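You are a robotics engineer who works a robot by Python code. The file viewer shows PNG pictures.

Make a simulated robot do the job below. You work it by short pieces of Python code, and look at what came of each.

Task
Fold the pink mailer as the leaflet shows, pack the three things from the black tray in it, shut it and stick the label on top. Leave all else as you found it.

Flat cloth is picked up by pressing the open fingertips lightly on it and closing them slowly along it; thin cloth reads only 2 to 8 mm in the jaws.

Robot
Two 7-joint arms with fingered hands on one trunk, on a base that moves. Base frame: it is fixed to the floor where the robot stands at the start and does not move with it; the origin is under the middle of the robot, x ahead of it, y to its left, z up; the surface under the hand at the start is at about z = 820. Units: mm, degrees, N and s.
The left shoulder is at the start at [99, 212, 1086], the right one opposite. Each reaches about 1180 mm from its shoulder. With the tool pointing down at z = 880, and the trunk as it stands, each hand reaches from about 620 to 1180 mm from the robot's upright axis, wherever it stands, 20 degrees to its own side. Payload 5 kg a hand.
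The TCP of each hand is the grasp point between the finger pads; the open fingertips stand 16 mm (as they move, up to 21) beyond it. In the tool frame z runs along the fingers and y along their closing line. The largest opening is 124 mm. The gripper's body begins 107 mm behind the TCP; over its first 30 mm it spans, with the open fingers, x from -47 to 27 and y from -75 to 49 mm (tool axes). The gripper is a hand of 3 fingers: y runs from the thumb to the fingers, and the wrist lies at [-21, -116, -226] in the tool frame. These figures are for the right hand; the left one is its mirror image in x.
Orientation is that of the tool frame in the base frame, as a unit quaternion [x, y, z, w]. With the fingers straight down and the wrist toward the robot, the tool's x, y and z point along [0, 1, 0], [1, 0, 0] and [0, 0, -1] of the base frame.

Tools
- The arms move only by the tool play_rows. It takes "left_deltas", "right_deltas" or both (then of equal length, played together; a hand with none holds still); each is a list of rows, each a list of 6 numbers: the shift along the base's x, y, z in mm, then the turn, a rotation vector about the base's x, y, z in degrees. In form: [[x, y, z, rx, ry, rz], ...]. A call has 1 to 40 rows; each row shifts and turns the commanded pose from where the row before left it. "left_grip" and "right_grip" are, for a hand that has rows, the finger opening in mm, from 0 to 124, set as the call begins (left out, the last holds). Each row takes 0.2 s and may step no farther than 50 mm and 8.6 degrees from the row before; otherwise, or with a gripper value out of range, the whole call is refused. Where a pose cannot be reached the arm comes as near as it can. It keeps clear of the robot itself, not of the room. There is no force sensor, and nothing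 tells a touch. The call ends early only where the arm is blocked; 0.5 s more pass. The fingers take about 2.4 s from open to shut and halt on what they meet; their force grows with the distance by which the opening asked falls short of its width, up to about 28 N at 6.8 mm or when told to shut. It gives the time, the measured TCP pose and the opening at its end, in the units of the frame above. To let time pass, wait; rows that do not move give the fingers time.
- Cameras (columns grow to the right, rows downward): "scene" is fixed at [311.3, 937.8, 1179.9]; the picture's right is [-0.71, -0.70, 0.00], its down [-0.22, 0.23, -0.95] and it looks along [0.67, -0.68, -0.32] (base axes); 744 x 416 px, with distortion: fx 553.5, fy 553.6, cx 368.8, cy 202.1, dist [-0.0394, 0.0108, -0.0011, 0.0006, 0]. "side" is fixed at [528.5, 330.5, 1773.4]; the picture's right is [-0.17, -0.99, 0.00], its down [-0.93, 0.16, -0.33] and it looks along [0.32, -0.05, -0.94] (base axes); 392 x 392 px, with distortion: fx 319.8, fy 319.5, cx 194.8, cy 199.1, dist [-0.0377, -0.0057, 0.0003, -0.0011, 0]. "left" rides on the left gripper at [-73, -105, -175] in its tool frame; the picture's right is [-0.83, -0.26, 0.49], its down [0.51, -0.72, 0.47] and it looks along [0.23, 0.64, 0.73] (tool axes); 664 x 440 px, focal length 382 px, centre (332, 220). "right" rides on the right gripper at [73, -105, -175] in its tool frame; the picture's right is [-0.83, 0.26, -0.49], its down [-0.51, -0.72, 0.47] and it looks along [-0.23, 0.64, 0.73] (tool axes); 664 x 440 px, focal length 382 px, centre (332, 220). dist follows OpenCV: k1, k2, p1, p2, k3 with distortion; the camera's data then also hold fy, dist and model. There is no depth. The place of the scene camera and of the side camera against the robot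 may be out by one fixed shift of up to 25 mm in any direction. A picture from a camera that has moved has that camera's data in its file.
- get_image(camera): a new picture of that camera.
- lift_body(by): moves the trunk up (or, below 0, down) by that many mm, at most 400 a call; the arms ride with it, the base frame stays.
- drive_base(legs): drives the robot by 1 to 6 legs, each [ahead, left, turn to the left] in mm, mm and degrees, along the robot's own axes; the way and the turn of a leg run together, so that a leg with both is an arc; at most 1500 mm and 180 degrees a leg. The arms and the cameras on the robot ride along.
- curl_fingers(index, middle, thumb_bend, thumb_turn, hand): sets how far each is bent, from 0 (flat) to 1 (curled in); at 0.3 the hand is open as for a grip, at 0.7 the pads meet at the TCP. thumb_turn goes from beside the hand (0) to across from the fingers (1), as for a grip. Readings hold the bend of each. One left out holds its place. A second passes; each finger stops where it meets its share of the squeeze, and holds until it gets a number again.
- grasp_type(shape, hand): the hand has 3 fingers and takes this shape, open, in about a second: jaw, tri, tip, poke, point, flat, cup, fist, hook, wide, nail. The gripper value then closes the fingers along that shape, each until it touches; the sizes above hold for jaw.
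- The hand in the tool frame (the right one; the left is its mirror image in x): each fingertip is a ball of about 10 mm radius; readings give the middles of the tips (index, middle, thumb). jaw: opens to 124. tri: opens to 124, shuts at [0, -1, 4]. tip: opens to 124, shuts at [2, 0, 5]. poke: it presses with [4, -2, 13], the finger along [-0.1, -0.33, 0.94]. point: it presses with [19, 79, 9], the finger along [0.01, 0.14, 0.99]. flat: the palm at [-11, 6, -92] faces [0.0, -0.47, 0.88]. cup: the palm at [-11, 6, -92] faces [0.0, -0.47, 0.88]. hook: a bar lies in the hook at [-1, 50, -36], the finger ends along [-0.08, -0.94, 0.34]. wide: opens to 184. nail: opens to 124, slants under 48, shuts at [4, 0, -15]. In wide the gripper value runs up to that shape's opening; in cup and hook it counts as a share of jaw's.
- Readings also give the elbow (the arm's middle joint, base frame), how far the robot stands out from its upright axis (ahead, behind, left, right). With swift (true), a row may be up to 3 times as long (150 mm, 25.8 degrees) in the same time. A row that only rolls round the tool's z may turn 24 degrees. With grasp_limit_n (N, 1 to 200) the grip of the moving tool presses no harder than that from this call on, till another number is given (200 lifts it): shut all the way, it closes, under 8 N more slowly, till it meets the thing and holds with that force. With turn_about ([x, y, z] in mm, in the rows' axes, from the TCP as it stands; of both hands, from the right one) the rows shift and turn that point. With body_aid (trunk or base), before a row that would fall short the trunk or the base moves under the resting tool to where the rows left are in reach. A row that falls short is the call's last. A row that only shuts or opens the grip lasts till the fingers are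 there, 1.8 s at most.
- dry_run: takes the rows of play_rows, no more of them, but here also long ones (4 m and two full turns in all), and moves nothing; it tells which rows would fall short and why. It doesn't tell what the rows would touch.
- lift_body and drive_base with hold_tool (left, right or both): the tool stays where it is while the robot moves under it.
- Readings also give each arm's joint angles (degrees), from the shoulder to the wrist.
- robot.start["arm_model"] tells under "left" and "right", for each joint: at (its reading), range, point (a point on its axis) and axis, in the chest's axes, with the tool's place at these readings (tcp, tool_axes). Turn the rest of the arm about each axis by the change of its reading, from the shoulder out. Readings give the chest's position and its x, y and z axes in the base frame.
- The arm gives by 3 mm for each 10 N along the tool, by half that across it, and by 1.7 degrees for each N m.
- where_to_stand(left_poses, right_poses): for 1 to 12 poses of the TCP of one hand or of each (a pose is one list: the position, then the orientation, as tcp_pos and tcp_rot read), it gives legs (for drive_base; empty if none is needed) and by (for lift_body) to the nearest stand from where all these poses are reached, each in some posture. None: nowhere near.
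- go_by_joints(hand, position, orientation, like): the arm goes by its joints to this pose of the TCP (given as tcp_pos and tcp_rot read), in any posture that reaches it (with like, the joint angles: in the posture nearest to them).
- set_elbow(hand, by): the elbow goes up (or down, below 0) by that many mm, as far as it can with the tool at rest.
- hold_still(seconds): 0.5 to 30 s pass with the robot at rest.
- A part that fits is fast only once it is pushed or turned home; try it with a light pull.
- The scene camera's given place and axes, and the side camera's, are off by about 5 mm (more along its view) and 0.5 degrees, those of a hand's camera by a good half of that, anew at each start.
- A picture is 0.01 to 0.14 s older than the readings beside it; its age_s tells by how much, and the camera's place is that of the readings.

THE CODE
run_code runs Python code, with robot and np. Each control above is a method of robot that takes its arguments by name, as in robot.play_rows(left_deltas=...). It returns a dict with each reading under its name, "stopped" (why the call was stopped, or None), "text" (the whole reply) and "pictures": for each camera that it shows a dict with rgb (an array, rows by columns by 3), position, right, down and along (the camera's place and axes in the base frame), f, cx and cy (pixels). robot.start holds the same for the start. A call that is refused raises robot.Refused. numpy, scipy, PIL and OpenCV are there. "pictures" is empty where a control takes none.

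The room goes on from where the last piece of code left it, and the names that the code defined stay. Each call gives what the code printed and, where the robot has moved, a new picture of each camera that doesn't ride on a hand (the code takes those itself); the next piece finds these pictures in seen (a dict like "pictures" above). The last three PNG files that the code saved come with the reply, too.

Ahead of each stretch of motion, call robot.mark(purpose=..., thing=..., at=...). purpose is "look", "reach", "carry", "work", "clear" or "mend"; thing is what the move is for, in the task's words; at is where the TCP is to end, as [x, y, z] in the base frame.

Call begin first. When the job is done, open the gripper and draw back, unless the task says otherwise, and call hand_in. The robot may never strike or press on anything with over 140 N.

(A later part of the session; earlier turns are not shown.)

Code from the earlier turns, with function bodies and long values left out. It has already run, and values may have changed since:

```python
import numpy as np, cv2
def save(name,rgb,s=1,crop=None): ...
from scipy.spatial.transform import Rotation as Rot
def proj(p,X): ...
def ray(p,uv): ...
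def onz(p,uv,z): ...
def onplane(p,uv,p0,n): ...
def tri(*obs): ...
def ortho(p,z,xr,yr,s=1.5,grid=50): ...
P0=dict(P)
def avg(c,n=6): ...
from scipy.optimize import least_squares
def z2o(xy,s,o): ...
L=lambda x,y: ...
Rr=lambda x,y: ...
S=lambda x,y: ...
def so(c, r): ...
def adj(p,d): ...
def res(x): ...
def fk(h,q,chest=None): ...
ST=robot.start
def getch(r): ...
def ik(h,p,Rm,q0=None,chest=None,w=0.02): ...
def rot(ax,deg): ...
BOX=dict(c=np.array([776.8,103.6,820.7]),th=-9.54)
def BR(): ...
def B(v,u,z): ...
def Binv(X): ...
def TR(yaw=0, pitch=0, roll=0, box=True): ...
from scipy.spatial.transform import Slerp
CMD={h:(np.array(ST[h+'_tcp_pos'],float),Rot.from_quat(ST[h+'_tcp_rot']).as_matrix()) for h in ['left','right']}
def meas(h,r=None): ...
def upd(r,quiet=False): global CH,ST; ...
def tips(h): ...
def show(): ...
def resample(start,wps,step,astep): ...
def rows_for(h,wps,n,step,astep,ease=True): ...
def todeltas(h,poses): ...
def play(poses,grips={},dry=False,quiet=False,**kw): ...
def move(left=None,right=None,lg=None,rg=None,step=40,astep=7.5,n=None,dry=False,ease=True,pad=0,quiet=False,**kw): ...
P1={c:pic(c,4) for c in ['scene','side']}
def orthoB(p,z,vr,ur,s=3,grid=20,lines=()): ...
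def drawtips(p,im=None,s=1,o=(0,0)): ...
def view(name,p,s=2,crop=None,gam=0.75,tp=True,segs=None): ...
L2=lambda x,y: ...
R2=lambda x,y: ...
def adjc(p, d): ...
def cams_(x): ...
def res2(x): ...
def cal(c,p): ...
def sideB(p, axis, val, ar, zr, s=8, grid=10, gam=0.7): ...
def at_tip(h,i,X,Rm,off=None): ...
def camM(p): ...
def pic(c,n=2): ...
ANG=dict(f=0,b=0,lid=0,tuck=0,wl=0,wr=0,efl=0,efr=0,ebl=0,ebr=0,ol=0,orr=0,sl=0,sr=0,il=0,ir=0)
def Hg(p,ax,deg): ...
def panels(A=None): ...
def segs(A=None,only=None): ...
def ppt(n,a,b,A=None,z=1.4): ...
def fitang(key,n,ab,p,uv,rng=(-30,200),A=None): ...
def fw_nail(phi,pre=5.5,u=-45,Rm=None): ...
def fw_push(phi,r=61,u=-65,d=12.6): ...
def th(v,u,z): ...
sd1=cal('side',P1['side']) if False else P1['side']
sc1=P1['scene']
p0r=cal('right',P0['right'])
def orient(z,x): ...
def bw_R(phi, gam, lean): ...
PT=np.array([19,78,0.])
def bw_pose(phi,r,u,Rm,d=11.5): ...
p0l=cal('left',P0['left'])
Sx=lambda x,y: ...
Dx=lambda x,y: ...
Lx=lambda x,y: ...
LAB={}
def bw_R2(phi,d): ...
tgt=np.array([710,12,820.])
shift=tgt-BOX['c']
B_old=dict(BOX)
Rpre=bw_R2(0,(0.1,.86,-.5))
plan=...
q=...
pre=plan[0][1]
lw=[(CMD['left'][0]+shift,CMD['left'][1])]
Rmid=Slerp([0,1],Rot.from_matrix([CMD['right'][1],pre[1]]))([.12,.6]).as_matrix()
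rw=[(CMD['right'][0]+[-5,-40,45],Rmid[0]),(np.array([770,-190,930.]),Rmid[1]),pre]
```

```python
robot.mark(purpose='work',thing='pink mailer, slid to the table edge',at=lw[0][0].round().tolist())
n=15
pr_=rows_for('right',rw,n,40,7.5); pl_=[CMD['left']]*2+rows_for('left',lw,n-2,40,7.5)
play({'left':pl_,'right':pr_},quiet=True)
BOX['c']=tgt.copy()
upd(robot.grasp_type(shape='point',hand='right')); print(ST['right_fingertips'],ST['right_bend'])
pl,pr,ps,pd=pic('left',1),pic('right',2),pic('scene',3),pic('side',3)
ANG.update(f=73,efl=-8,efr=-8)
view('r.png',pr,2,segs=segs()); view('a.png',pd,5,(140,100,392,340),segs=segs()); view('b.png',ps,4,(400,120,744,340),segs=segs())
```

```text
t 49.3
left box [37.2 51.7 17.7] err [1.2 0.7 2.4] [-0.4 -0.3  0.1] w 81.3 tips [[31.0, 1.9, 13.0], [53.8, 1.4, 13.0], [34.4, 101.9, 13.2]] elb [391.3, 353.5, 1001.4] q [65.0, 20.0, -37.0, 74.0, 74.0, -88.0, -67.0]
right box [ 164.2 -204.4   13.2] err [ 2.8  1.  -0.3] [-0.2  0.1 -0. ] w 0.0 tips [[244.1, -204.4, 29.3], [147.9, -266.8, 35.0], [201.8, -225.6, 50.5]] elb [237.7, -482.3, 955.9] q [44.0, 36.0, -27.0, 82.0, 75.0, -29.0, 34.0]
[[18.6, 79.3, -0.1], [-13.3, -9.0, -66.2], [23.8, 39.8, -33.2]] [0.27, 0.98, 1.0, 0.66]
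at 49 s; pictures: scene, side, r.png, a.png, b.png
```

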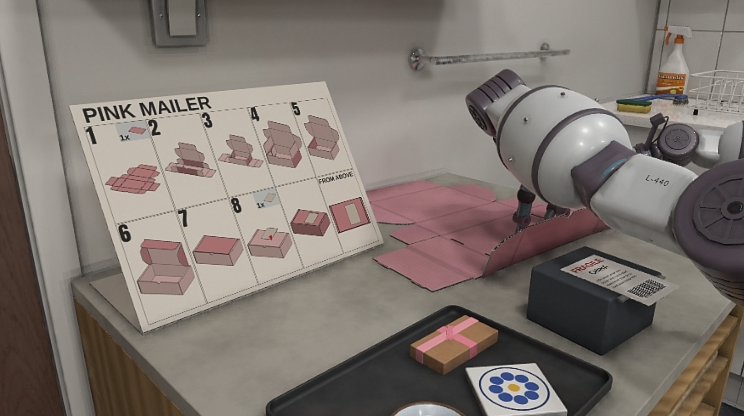

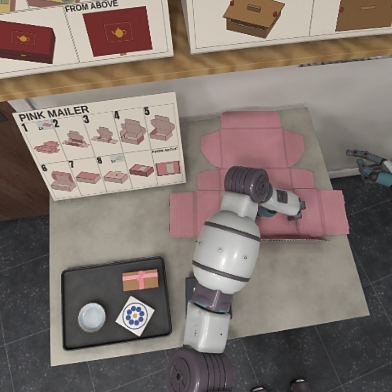

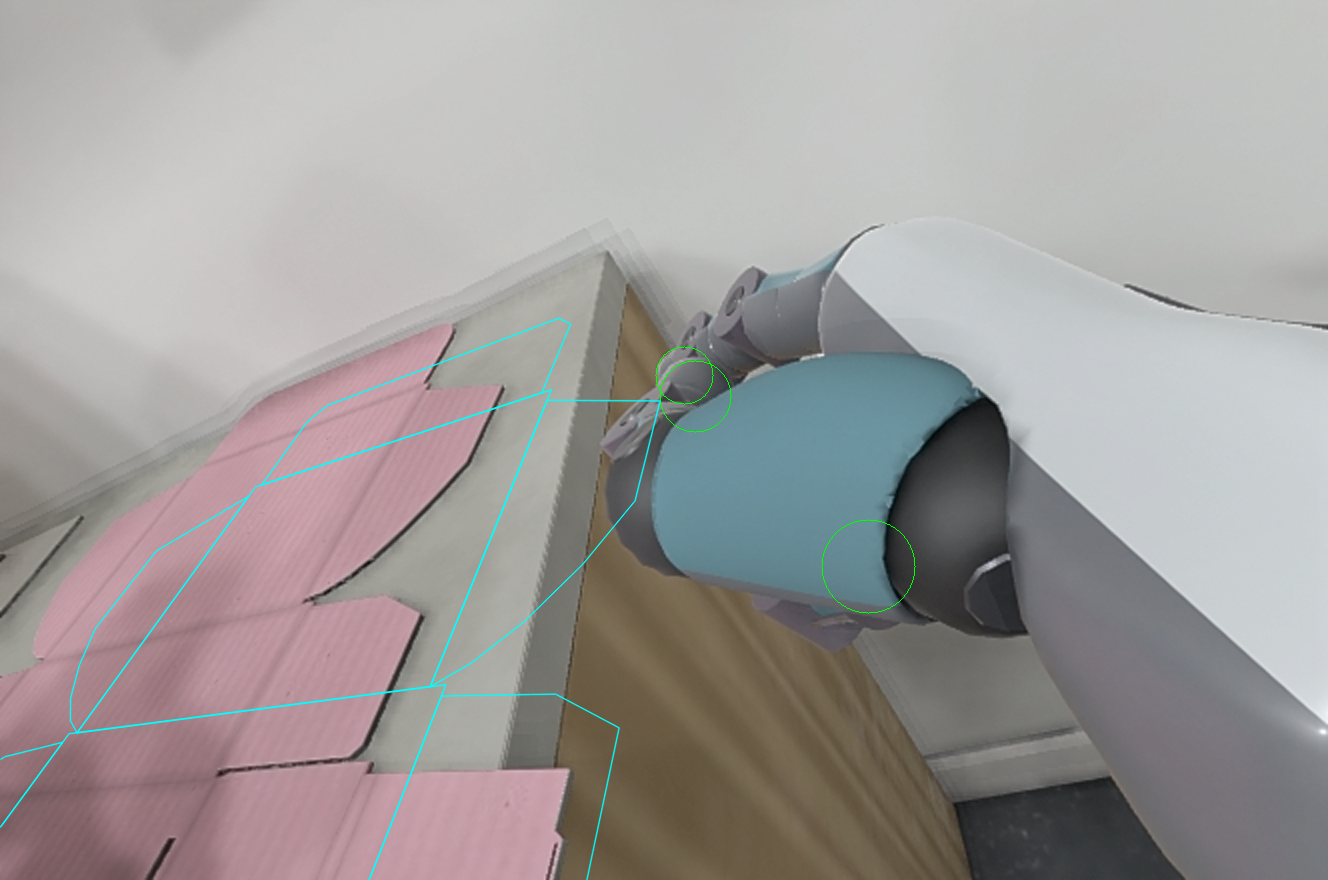

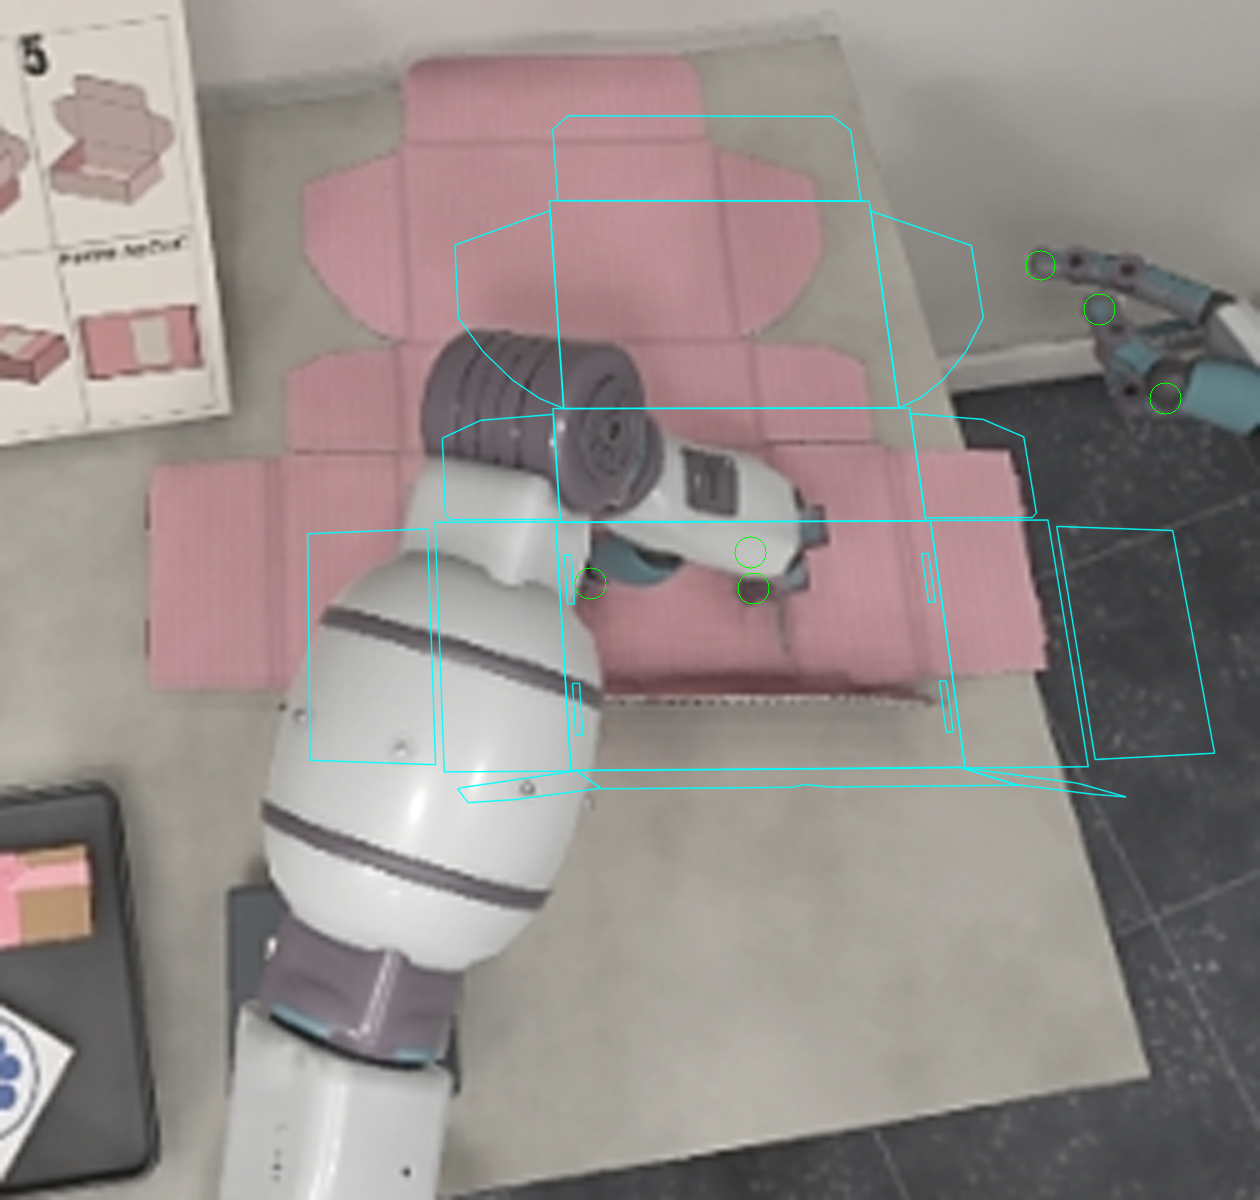

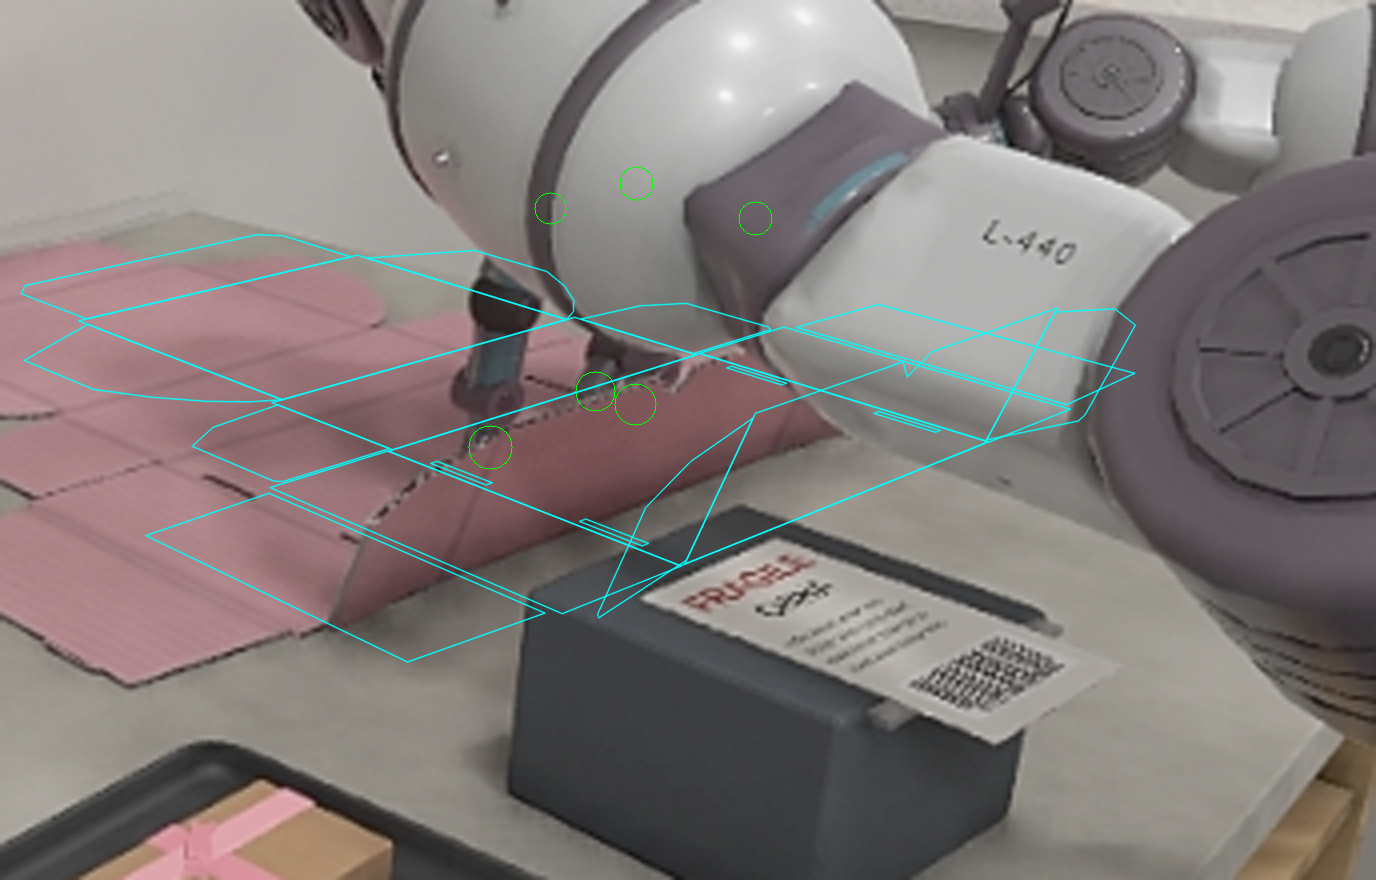

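```python
from scipy.ndimage import map_coordinates
def pinkness(p):
    im=cv2.GaussianBlur(p['rgb'].astype(np.float32),(0,0),0.6); return (im[...,0]-im[...,1])/(im[...,0]+im[...,1]+30)
def fitbox(ps_,keys=(),pose=True,Ks=(6,4,2.5,2),only=None,verbose=True,apply=True,thr=0.07):
    pk=[pinkness(p) for p in ps_]; keys=list(keys)
    c0=BOX['c'].copy(); th0=BOX['th']; A0=dict(ANG)
    def world(x):
        A=dict(A0); 
        for k,v in zip(keys,x[3:]): A[k]=A0[k]+v
        Rm=rot([0,0,1],th0+x[2]); c=c0+[x[0],x[1],0]
        return {n:c+P_@Rm.T for n,(T,P_) in panels(A).items() if not n.startswith('slot')}
    x=np.zeros(3+len(keys))
    for K in Ks:
        W=world(x); items=[]
        for ci,p in enumerate(ps_):
            H_,W_=pk[ci].shape; m=np.zeros((H_*2,W_*2),np.uint8); uvs={n:proj(p,w) for n,w in W.items()}
            for n,uv in uvs.items():
                if np.abs(uv).max()<5000: cv2.fillPoly(m,[np.round(uv*2+.5).astype(np.int32)],1)
            m=cv2.morphologyEx(m,cv2.MORPH_CLOSE,np.ones((7,7),np.uint8))
            for n,w in W.items():
                if only and n not in only: continue
                for i in range(len(w)):
                    a,b=w[i],w[(i+1)%len(w)]; ln=np.linalg.norm(b-a)
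                    if ln<12: continue
                    for t in np.linspace(0,1,int(ln/7)+2)[1:-1]:
                        X=a+(b-a)*t; q=proj(p,np.array([X,X+(b-a)/ln]))
                        if not(K+2<q[0,0]<W_-K-3 and K+2<q[0,1]<H_-K-3): continue
                        d=q[1]-q[0]; sc_=p['f']/((X-p['position'])@p['along'])
                        if np.linalg.norm(d)<1e-3: continue
                        nn=np.array([d[1],-d[0]])/np.linalg.norm(d)
                        g=lambda k:m[int(np.clip((q[0,1]+k*nn[1])*2+.5,0,H_*2-1)),int(np.clip((q[0,0]+k*nn[0])*2+.5,0,W_*2-1))]
                        if g(2)==g(-2): continue
                        if g(2): nn=-nn
                        Kp=K*max(1,sc_*1.2); s_=np.arange(-Kp-1,Kp+1.01,.5); pr=map_coordinates(pk[ci],[q[0,1]+s_*nn[1],q[0,0]+s_*nn[0]],order=1,mode='nearest')
                        idx=np.where((pr[:-1]>thr)&(pr[1:]<=thr))[0]
                        if len(idx)==0: continue
                        j=idx[np.argmin(abs(s_[idx]))]; o=s_[j]+.5*(pr[j]-thr)/(pr[j]-pr[j+1])
                        items.append((ci,n,i,t,q[0]+o*nn,nn,max(.6,sc_*1.2)))
        def f(x):
            W=world(x); r=np.zeros(len(items))
            for ci,p in enumerate(ps_):
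                ii=[k for k,it in enumerate(items) if it[0]==ci]
                if not ii: continue
                X=np.array([W[items[k][1]][items[k][2]]*(1-items[k][3])+W[items[k][1]][(items[k][2]+1)%len(W[items[k][1]])]*items[k][3] for k in ii])
                r[ii]=((proj(p,X)-np.array([items[k][4] for k in ii]))*np.array([items[k][5] for k in ii])).sum(1)/np.array([items[k][6] for k in ii])
            return np.r_[r,x[:3]*(0.02 if pose else 30),x[3:]*0.02]
        s=least_squares(f,x,loss='cauchy',f_scale=K/2); x=s.x
    if verbose: print('fit d',x[:3].round(2),{k:round(float(A0[k]+v),1) for k,v in zip(keys,x[3:])},'n',len(items),'med',np.median(abs(s.fun[:len(items)])).round(2))
    if apply:
        BOX['c']=c0+[x[0],x[1],0]; BOX['th']=th0+x[2]
        for k,v in zip(keys,x[3:]): ANG[k]=A0[k]+v
    return x
BOX.update(c=np.array([774.8,103.3,820.]),th=-9.64); A_=dict(ANG); ANG.update(f=0,efl=0,efr=0)
for q in [sd1,sc1,p0l,p0r]: fitbox([q],apply=False)
ANG.update(A_)
for q in [pd,ps,pl,pr]: fitbox([q],['f'],apply=False)
fitbox([pd,ps,pl,pr],['f','efl','efr']); print(BOX); show()
view('l.png',pl,2,segs=segs()); view('a.png',pd,5,(140,100,392,340),segs=segs())
```

```text
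fit d [ 1.54  1.98 -0.11] {} n 274 med 0.84
fit d [ 3.54 -0.69 -0.74] {} n 232 med 1.42
fit d [ 0.75 -0.97 -0.15] {} n 122 med 0.47
fit d [ 0.15 -0.59  0.03] {} n 111 med 0.41
fit d [ 1.35 -2.51  0.58] {'f': 72.0} n 249 med 0.93
fit d [-2.62 -2.11  0.49] {'f': 90.6} n 251 med 0.58
fit d [ 1.   -6.97  1.54] {'f': 75.4} n 69 med 0.29
fit d [ 0.68 -3.36  0.82] {'f': 73.0} n 140 med 0.41
fit d [-1.25 -3.08  0.69] {'f': 77.5, 'efl': -7.1, 'efr': -8.7} n 731 med 1.2
{'c': array([773.55, 100.22, 820.  ]), 'th': np.float64(-8.945428175541398)}
t 49.3
left box [-11.3 -45.8  17.7] err [1.2 0.6 2.4] [-0.4 -0.3  0.1] w 81.3 tips [[-18.0, -95.5, 13.0], [4.8, -96.3, 13.0], [-13.4, 4.4, 13.2]] elb [391.3, 353.5, 1001.4] q [65.0, 20.0, -37.0, 74.0, 74.0, -88.0, -67.0]
right box [ 112.7 -303.4   13.2] err [ 2.8  1.  -0.3] [-0.2  0.1 -0. ] w 0.0 tips [[192.5, -304.4, 29.3], [95.6, -365.6, 35.0], [150.0, -325.1, 50.5]] elb [237.7, -482.3, 955.9] q [44.0, 36.0, -27.0, 82.0, 75.0, -29.0, 34.0]
at 49 s; pictures: l.png, a.png
```

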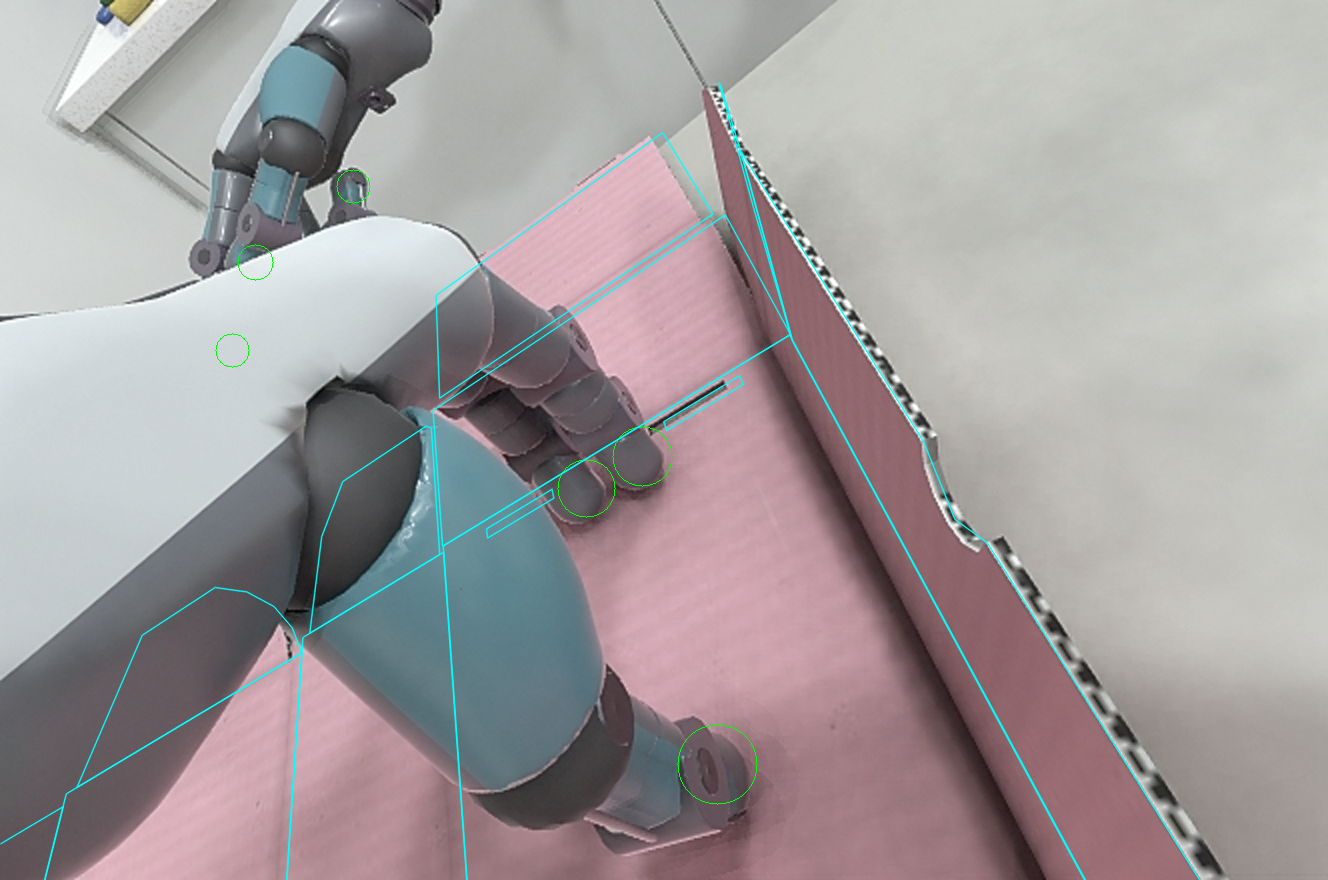

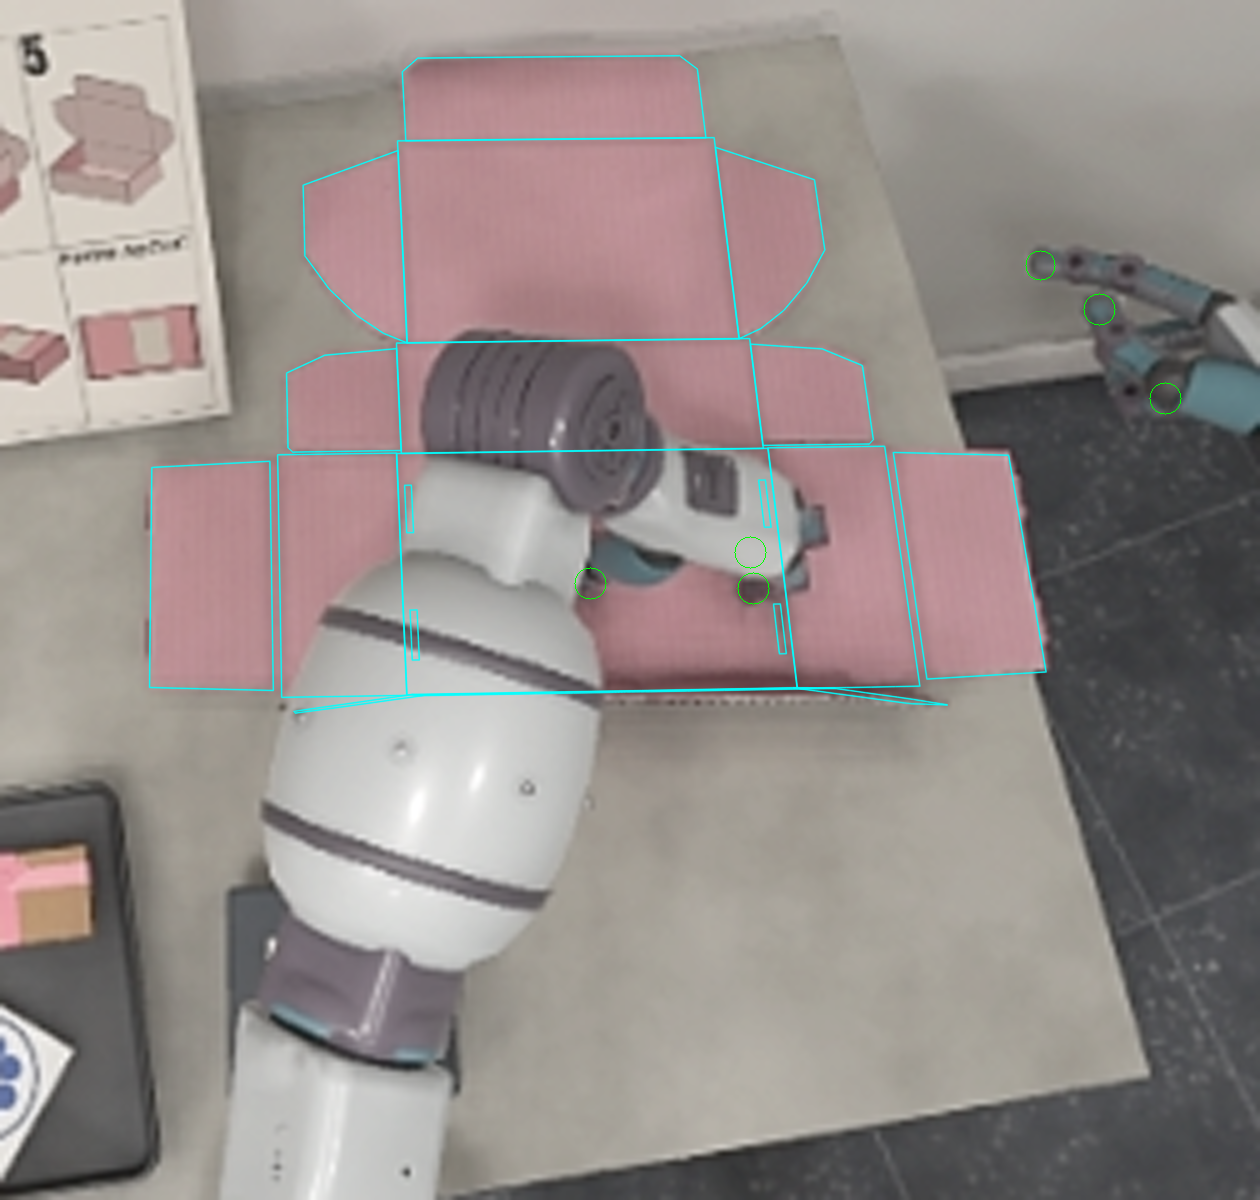

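```python
BOX.update(c=np.array([775.,100.,820.]),th=-9.0); ANG.update(f=73,efl=-8,efr=-8)
robot.mark(purpose='mend',thing='pink mailer, slid to the table edge',at=B(-10,75,-5).round().tolist())
HL=TR(-88,0)
move([(B(-12,-35,34),HL),(B(-10,30,38),HL),(B(-10,75,30),HL)],n=5,quiet=True)
upd(robot.grasp_type(shape='wide',hand='left'),True); print(ST['left_fingertips'],ST['left_grip_width'])
move([(B(-10,75,14),HL)],lg=162,n=3,pad=1); print(ST['left_fingertips'])
pr=pic('right',1); ps=pic('scene',3)
view('b.png',ps,6,(420,150,620,290),tp=True)
```

```text
[[-7.2, 100.8, -18.9], [16.3, 98.5, -15.6], [0.2, -102.4, -17.9]] 175.9
t 53.0
left box [-9.5 75.9 14. ] err [0.5 0.9 0. ] [ 0.   0.  -0.1] w 164.9 tips [[-14.7, -10.6, 21.1], [8.7, -12.0, 20.9], [-12.5, 161.6, 20.7]] elb [384.9, 394.9, 1020.1] q [66.0, 25.0, -34.0, 68.0, 77.0, -91.0, -76.0]
right box [ 112.  -303.3   12.8] err [ 3.3  1.  -0.7] [-0.2  0.1 -0. ] w 0.0 tips [[190.6, -303.8, 29.1], [94.1, -368.4, 35.7], [146.4, -325.2, 48.7]] elb [237.7, -482.3, 955.9] q [44.0, 36.0, -27.0, 82.0, 75.0, -29.0, 34.0]
[[-8.1, 86.3, -7.1], [15.3, 88.5, -6.9], [-0.2, -85.7, -6.7]]
at 53 s; pictures: scene, side, b.png
```

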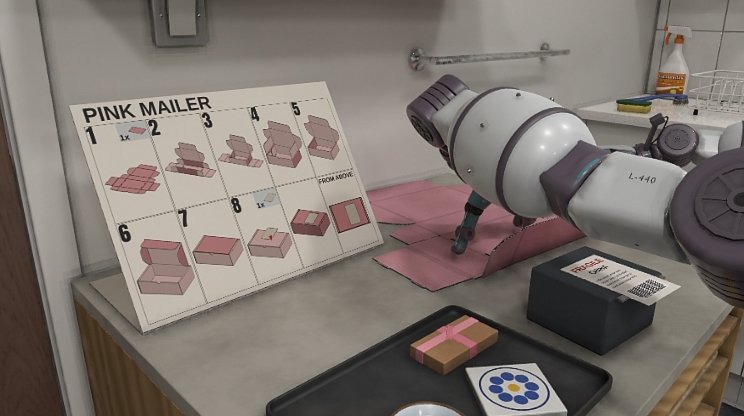

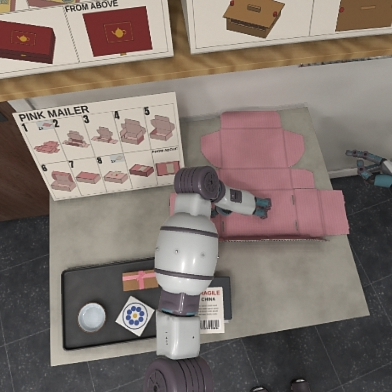

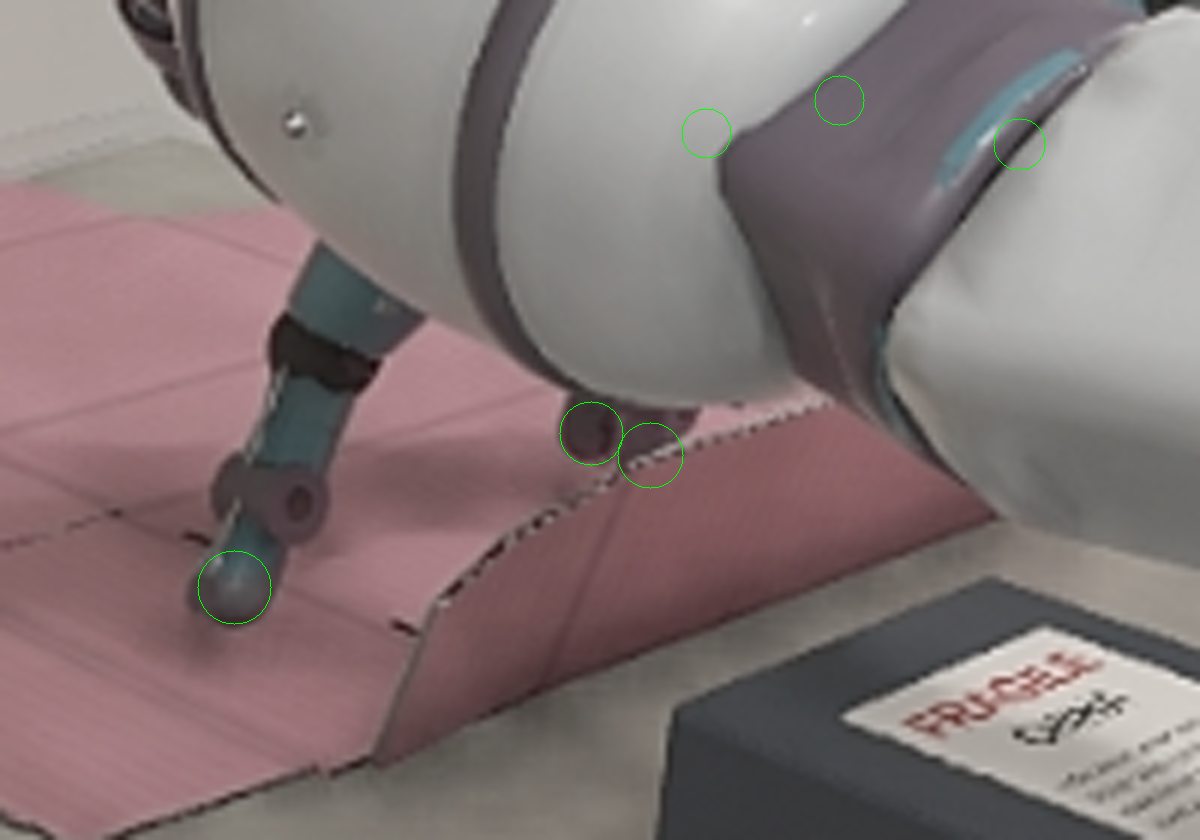

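```python
shift=np.array([710,12,820.])-BOX['c']
p_h=B(-10,75,1.5)
move([(p_h,HL)],n=3,pad=1); print(ST['left_fingertips'])
robot.mark(purpose='work',thing='pink mailer, slid to the table edge',at=(p_h+shift).round().tolist())
move([(p_h+shift*0.3,HL)],n=5)
BOX['c']=BOX['c']+shift*0.3
pd=pic('side',2); view('a.png',pd,5,(140,100,392,340),segs=segs())
```

```text
t 54.3
left box [-8.1 74.3  4.2] err [ 1.9 -0.7  2.7] [-0.6 -0.1 -0.1] w 162.9 tips [[-13.6, -15.9, 14.2], [10.4, -15.9, 13.7], [-10.7, 167.4, 12.5]] elb [384.0, 394.8, 1015.6] q [65.0, 25.0, -33.0, 67.0, 77.0, -90.0, -77.0]
right box [ 110.6 -302.9   12.2] err [ 1.9  1.4 -1.3] [-0.2  0.1 -0. ] w 0.0 tips [[189.1, -303.4, 28.5], [92.6, -368.1, 35.1], [145.0, -324.8, 48.1]] elb [237.7, -482.3, 955.9] q [44.0, 36.0, -27.0, 82.0, 75.0, -29.0, 34.0]
[[-8.4, 90.1, -9.1], [15.6, 90.9, -8.6], [0.5, -93.0, -9.2]]
t 55.8
left box [-23.9  47.2   4.5] err [1.2 1.4 3. ] [-0.6 -0.2  0.1] w 161.5 tips [[-29.0, -43.0, 14.4], [-5.0, -42.9, 14.1], [-27.6, 138.4, 13.1]] elb [373.2, 394.7, 1003.0] q [63.0, 25.0, -34.0, 72.0, 76.0, -89.0, -74.0]
right box [ 110.6 -302.8   12.6] err [ 1.9  1.5 -0.9] [-0.2  0.1 -0. ] w 0.0 tips [[189.2, -303.3, 28.9], [92.7, -368.0, 35.5], [145.0, -324.7, 48.5]] elb [237.7, -482.3, 955.9] q [44.0, 36.0, -27.0, 82.0, 75.0, -29.0, 34.0]
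at 56 s; pictures: scene, side, a.png
```

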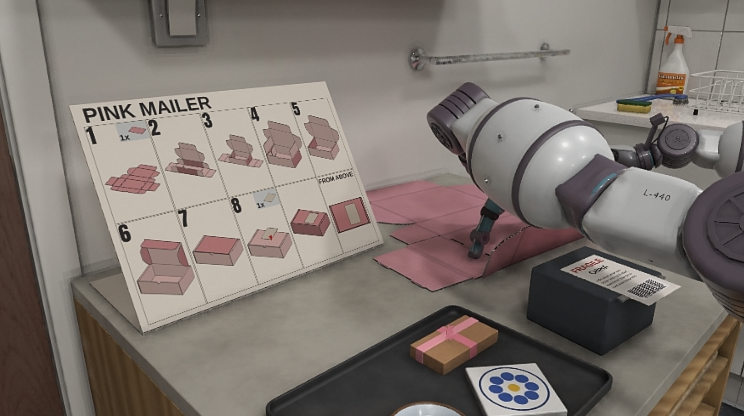

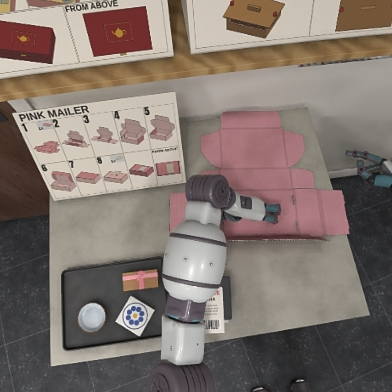

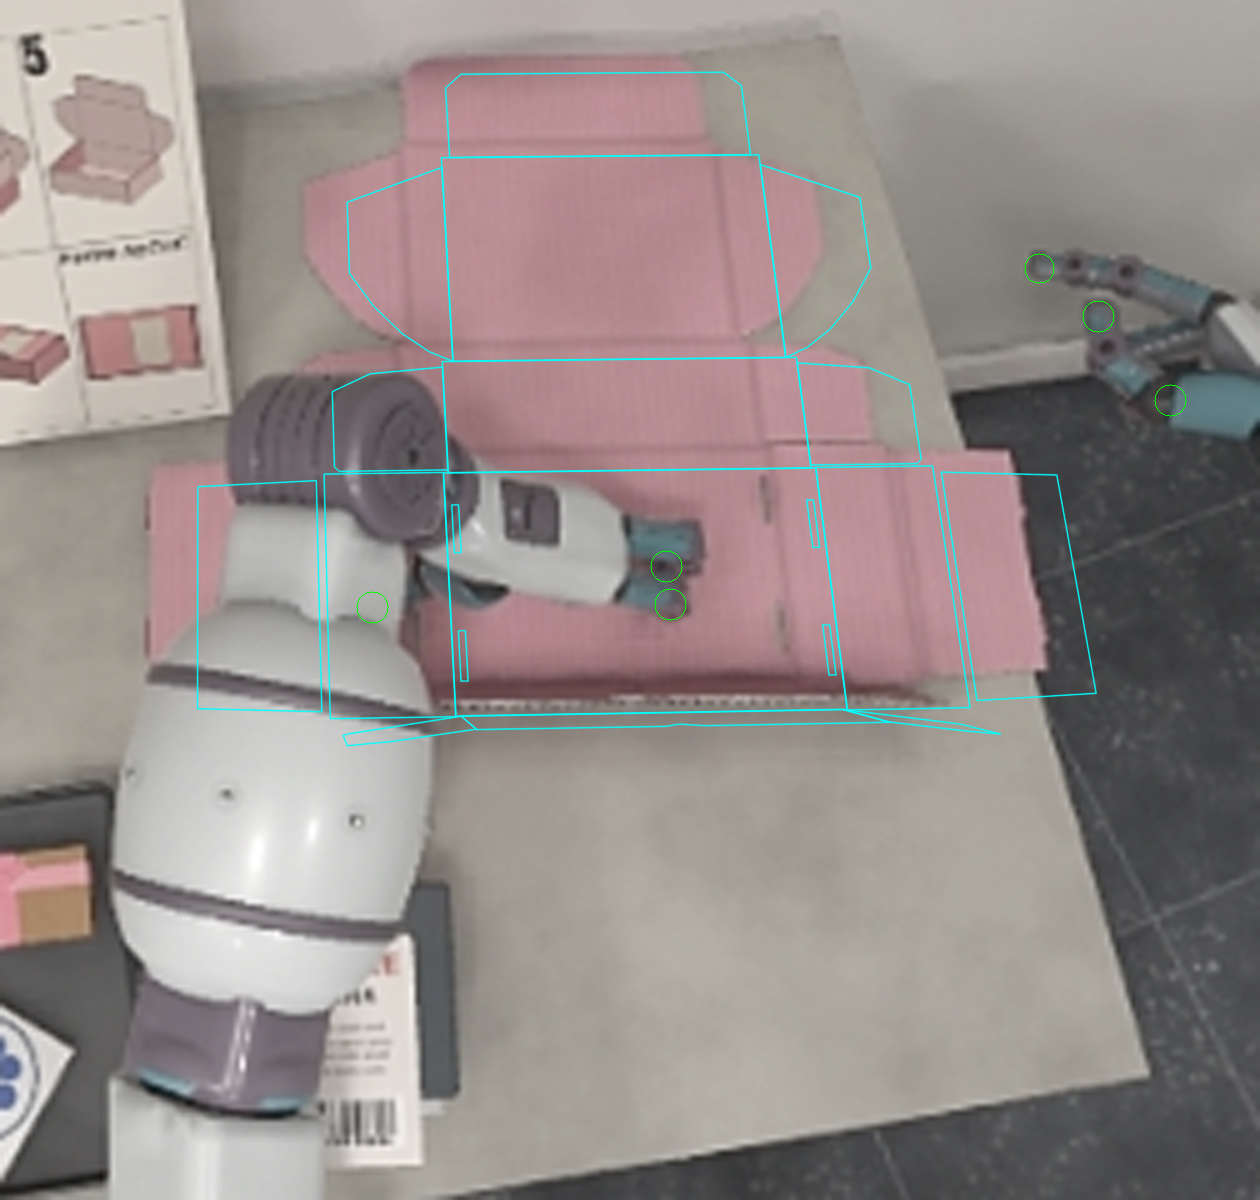

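```python
BOX['c']=BOX['c']-shift*0.3
pl=pic('left',1); pr=pic('right',1)
fitbox([pd,pl,pr],[],only=['lid','tuck','wl','wr','ir','il','ebr','or','base']); print(BOX)
HP=TR(0,8)
gp=B(-85.5,25,48)
robot.mark(purpose='mend',thing='front wall of the pink mailer, to slide the blank',at=gp.round().tolist())
lw=[(B(-25,46,55),TR(-84,0)),(B(-60,36,112),TR(-45,4)),(B(-98,25,108),TR(-4,8)),(B(-92,25,80),HP),(B(-88,25,48),HP)]
move(lw,dry=True,astep=8)
q=None
for p_,R_ in lw+[(gp+shift,HP)]:
    q,e,pts=ik('left',p_,R_,q); print(q.round(0),round(e,1),pts[3].round(0),pts[5].round(0))
```

```text
fit d [-1.79 -2.73  0.31] {} n 342 med 0.91
{'c': array([773.21,  97.27, 820.  ]), 'th': np.float64(-8.687670756872516)}
every row is in reach
left fingertips at the last pose, as now bent (base frame): [[776.0, 114.0, 890.0], [781.0, 138.0, 889.0], [600.0, 149.0, 865.0]]
[ 64.  26. -32.  78.  76. -91. -65.] 0.0 [ 373.  407. 1011.] [ 782.  261. 1100.]
[ 50.  27. -19. 103.  56. -83. -23.] 0.0 [296. 418. 950.] [ 659.  260. 1149.]
[ 37.  17. -15. 120.  16. -86.  11.] 0.0 [217. 342. 876.] [ 542.  190. 1135.]
[ 35.  16. -15. 118.  11. -83.  14.] 0.0 [204. 331. 868.] [ 545.  179. 1107.]
[ 34.  15. -16. 116.  10. -79.  14.] 0.0 [190. 330. 864.] [ 549.  178. 1075.]
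[ 30.  10. -24. 122.  -0. -83.  19.] 0.0 [159. 281. 845.] [ 486.   90. 1075.]
at 56 s; pictures: scene, side
```

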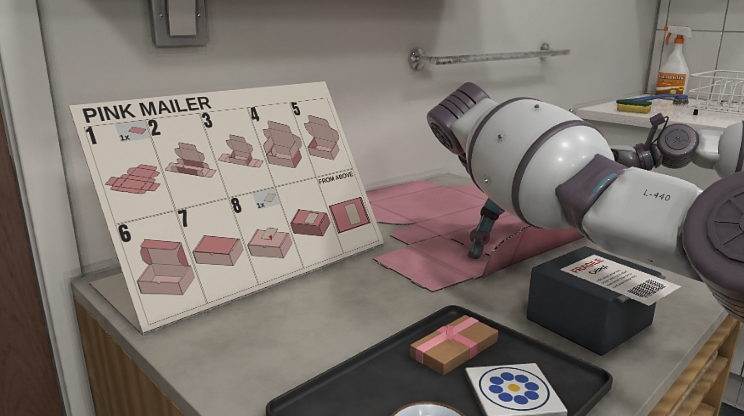

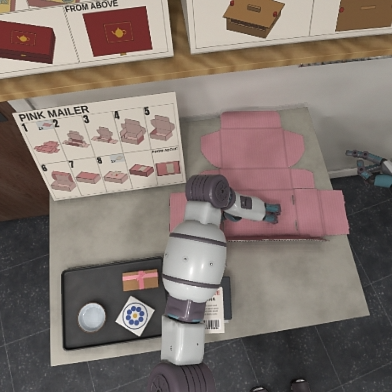

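```python
def dbox(P_,lo,hi): return np.linalg.norm(np.maximum(np.maximum(np.array(lo)-P_,P_-np.array(hi)),0),axis=-1)
def dleaf(P_):
    a=np.array([918,305,820.]); e1=np.array([0.0,1,0]); e2=np.array([0.47,0,0.883]); d=P_-a
    s1=np.clip(d@e1,0,430); s2=np.clip(d@e2,0,290); return np.linalg.norm(d-s1[:,None]*e1-s2[:,None]*e2,axis=-1)
OBS={'table':lambda P_:dbox(P_,(427,-162,0),(1130,752,820)),'label':lambda P_:dbox(P_,(460,234,820),(616,366,897)),'tray':lambda P_:dbox(P_,(475,395,820),(710,715,865)),'leaflet':dleaf,'shelf':lambda P_:dbox(P_,(900,-2000,1205),(1200,2000,1700)),'wall':lambda P_:1160-P_[:,0]}
def armballs(h,q):
    p,Rm,pts=fk(h,q); el,wr=pts[3],pts[5]; sx=1 if h=='right' else -1
    C=[el+(wr-el)*t for t in (0,.2,.4,.55,.68,.8,1)]; r=[85,62,58,72,80,68,52]
    C+=[pts[6],p+Rm@[sx*73,-108,-180],p+Rm@[-sx*15,-70,-175],p+Rm@[-sx*10,-20,-130],p+Rm@[-sx*5,25,-105]]; r+=[52,25,42,42,32]
    return np.array(C),np.array(r)
def check(h,wps,q=None,v=True):
    q=ST[h+'_joint angles'] if q is None else q; worst={}
    for p_,R_ in wps:
        q,e,pts=ik(h,p_,R_,q); C,r=armballs(h,q); d={k:(f(C)-r) for k,f in OBS.items()}
        if v: print(Binv(p_).round(0),q.round(0),'err',round(e,1),'elb',pts[3].round(0),{k:(int(x.min()),int(x.argmin())) for k,x in d.items() if x.min()<40})
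    return q
check('left',lw)
move(lw,lg=40,astep=8,step=35)
pl=pic('left',1); view('l.png',pl,2,segs=segs())
```

```text
[-25.  46.  55.] [ 64.  26. -32.  78.  76. -91. -65.] err 0.0 elb [ 373.  407. 1011.] {}
[-60.  36. 112.] [ 50.  27. -19. 103.  56. -83. -23.] err 0.0 elb [296. 418. 950.] {}
[-98.  25. 108.] [ 37.  17. -15. 120.  16. -86.  11.] err 0.0 elb [217. 342. 876.] {}
[-92.  25.  80.] [ 35.  16. -15. 118.  11. -83.  14.] err 0.0 elb [204. 331. 868.] {}
[-88.  25.  48.] [ 34.  15. -16. 116.  10. -79.  14.] err 0.0 elb [190. 330. 864.] {'label': (33, 4)}
t 59.3
left box [-87.6  25.2  48.1] err [0.4 0.2 0.1] [-0.  -0.1 -0.1] w 39.4 tips [[-58.4, 17.3, 47.3], [-57.2, 41.1, 46.6], [-117.1, 25.5, 39.6]] elb [207.9, 403.0, 896.6] q [37.0, 25.0, -25.0, 116.0, 14.0, -77.0, 25.0]
right box [ 112.  -301.5   14. ] err [3.6 0.4 0.5] [-0.2  0.1 -0. ] w 0.0 tips [[190.6, -302.4, 30.3], [93.7, -366.5, 36.9], [146.3, -323.6, 49.9]] elb [237.7, -482.3, 955.9] q [44.0, 36.0, -27.0, 82.0, 75.0, -29.0, 34.0]
at 59 s; pictures: scene, side, l.png
```

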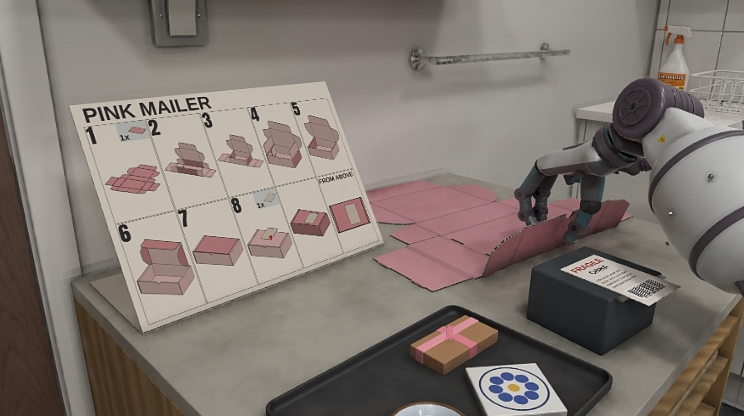

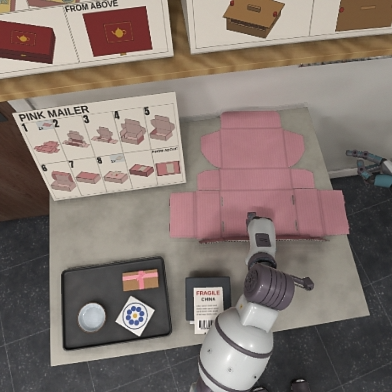

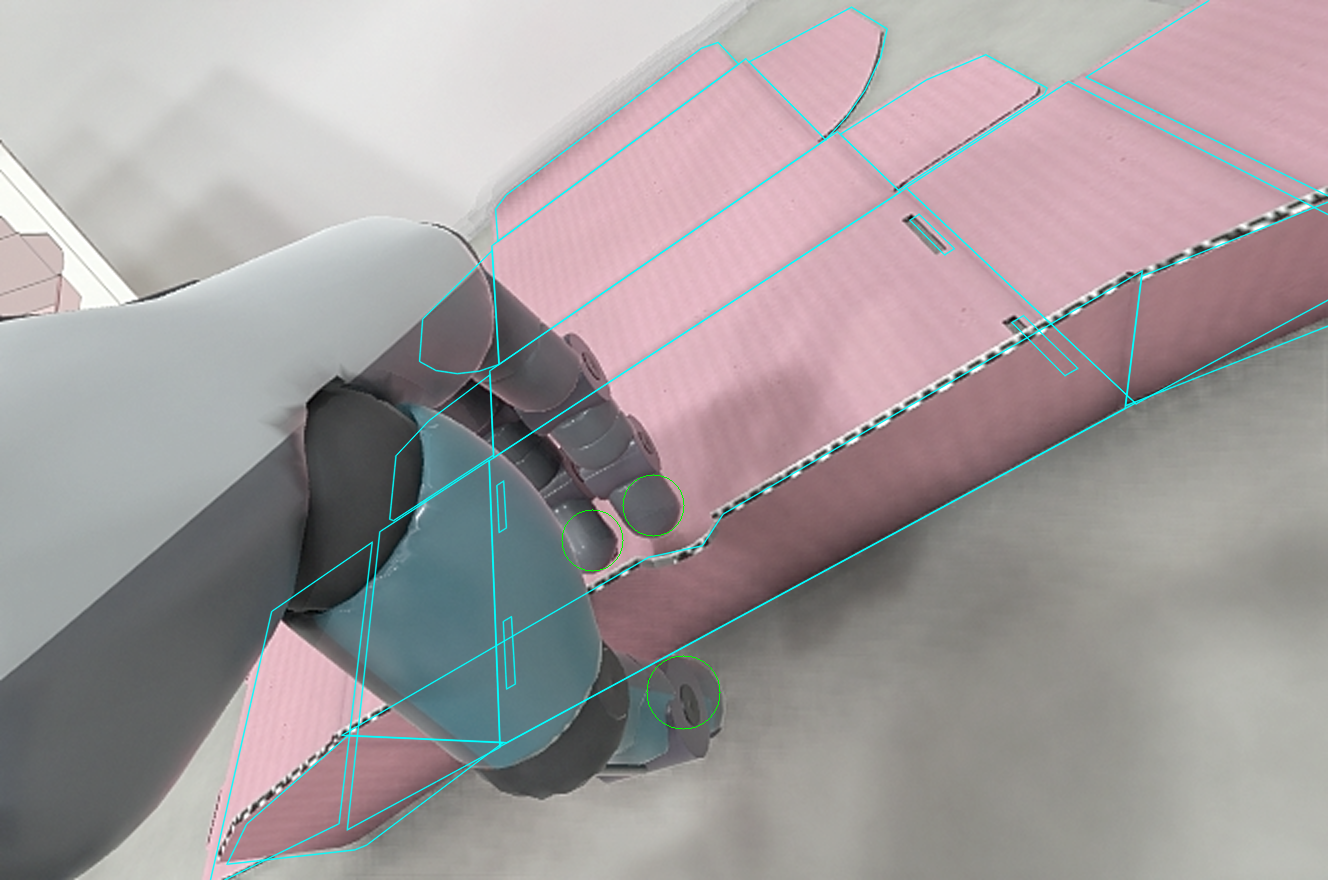

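```python
P3={c:pic(c,5) for c in ['scene','side']}
fitbox([P3['side'],pl],[],only=['lid','tuck','wl','wr','ir','il','ebr','ebl','or','ol'])
move([(B(-86.5,25,48),HP)],lg=0,n=3,pad=2,grasp_limit_n=12)
shift=np.array([710,12,820.])-BOX['c']
robot.mark(purpose='work',thing='pink mailer, slid to the table edge',at=(CMD['left'][0]+shift).round().tolist())
move([(CMD['left'][0]+shift,HP)],n=9)
BOX['c']=BOX['c']+shift
pl,pr,ps,pd=pic('left',1),pic('right',2),pic('scene',2),pic('side',2)
ANG['f']=80
view('r.png',pr,2,segs=segs()); view('a.png',pd,5,(140,100,392,340),segs=segs()); view('l.png',pl,2,segs=segs())
```

```text
fit d [3.   1.78 0.02] {} n 336 med 0.76
t 60.7
left box [-87.   25.3  47.1] err [-0.5  0.3 -0.9] [-0.1 -0.3 -0.1] w 2.7 tips [[-80.3, 17.3, 43.2], [-75.6, 40.7, 43.7], [-101.5, 25.7, 41.1]] elb [215.2, 404.2, 899.0] q [37.0, 25.0, -24.0, 115.0, 14.0, -76.0, 25.0]
right box [ 109.  -303.7   13.6] err [3.4 0.5 0.1] [-0.2  0.1 -0. ] w 0.0 tips [[187.6, -304.7, 29.9], [90.7, -368.7, 36.5], [143.3, -325.8, 49.5]] elb [237.7, -482.3, 955.9] q [43.0, 36.0, -27.0, 82.0, 75.0, -29.0, 34.0]
t 63.0
left box [-139.4  -71.9   48.1] err [-0.5 -0.8  0.1] [-0.1 -0.3  0.1] w 0.0 tips [[-131.2, -79.1, 44.9], [-132.9, -57.0, 46.2], [-152.2, -72.2, 43.0]] elb [190.8, 351.6, 870.0] q [34.0, 19.0, -31.0, 122.0, 4.0, -83.0, 30.0]
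right box [ 109.1 -303.8   13.6] err [3.5 0.4 0.1] [-0.2  0.1 -0. ] w 0.0 tips [[187.7, -304.7, 29.9], [90.8, -368.8, 36.5], [143.4, -325.8, 49.5]] elb [237.7, -482.3, 955.9] q [44.0, 36.0, -27.0, 82.0, 75.0, -29.0, 34.0]
at 63 s; pictures: scene, side, r.png, a.png, l.png
```

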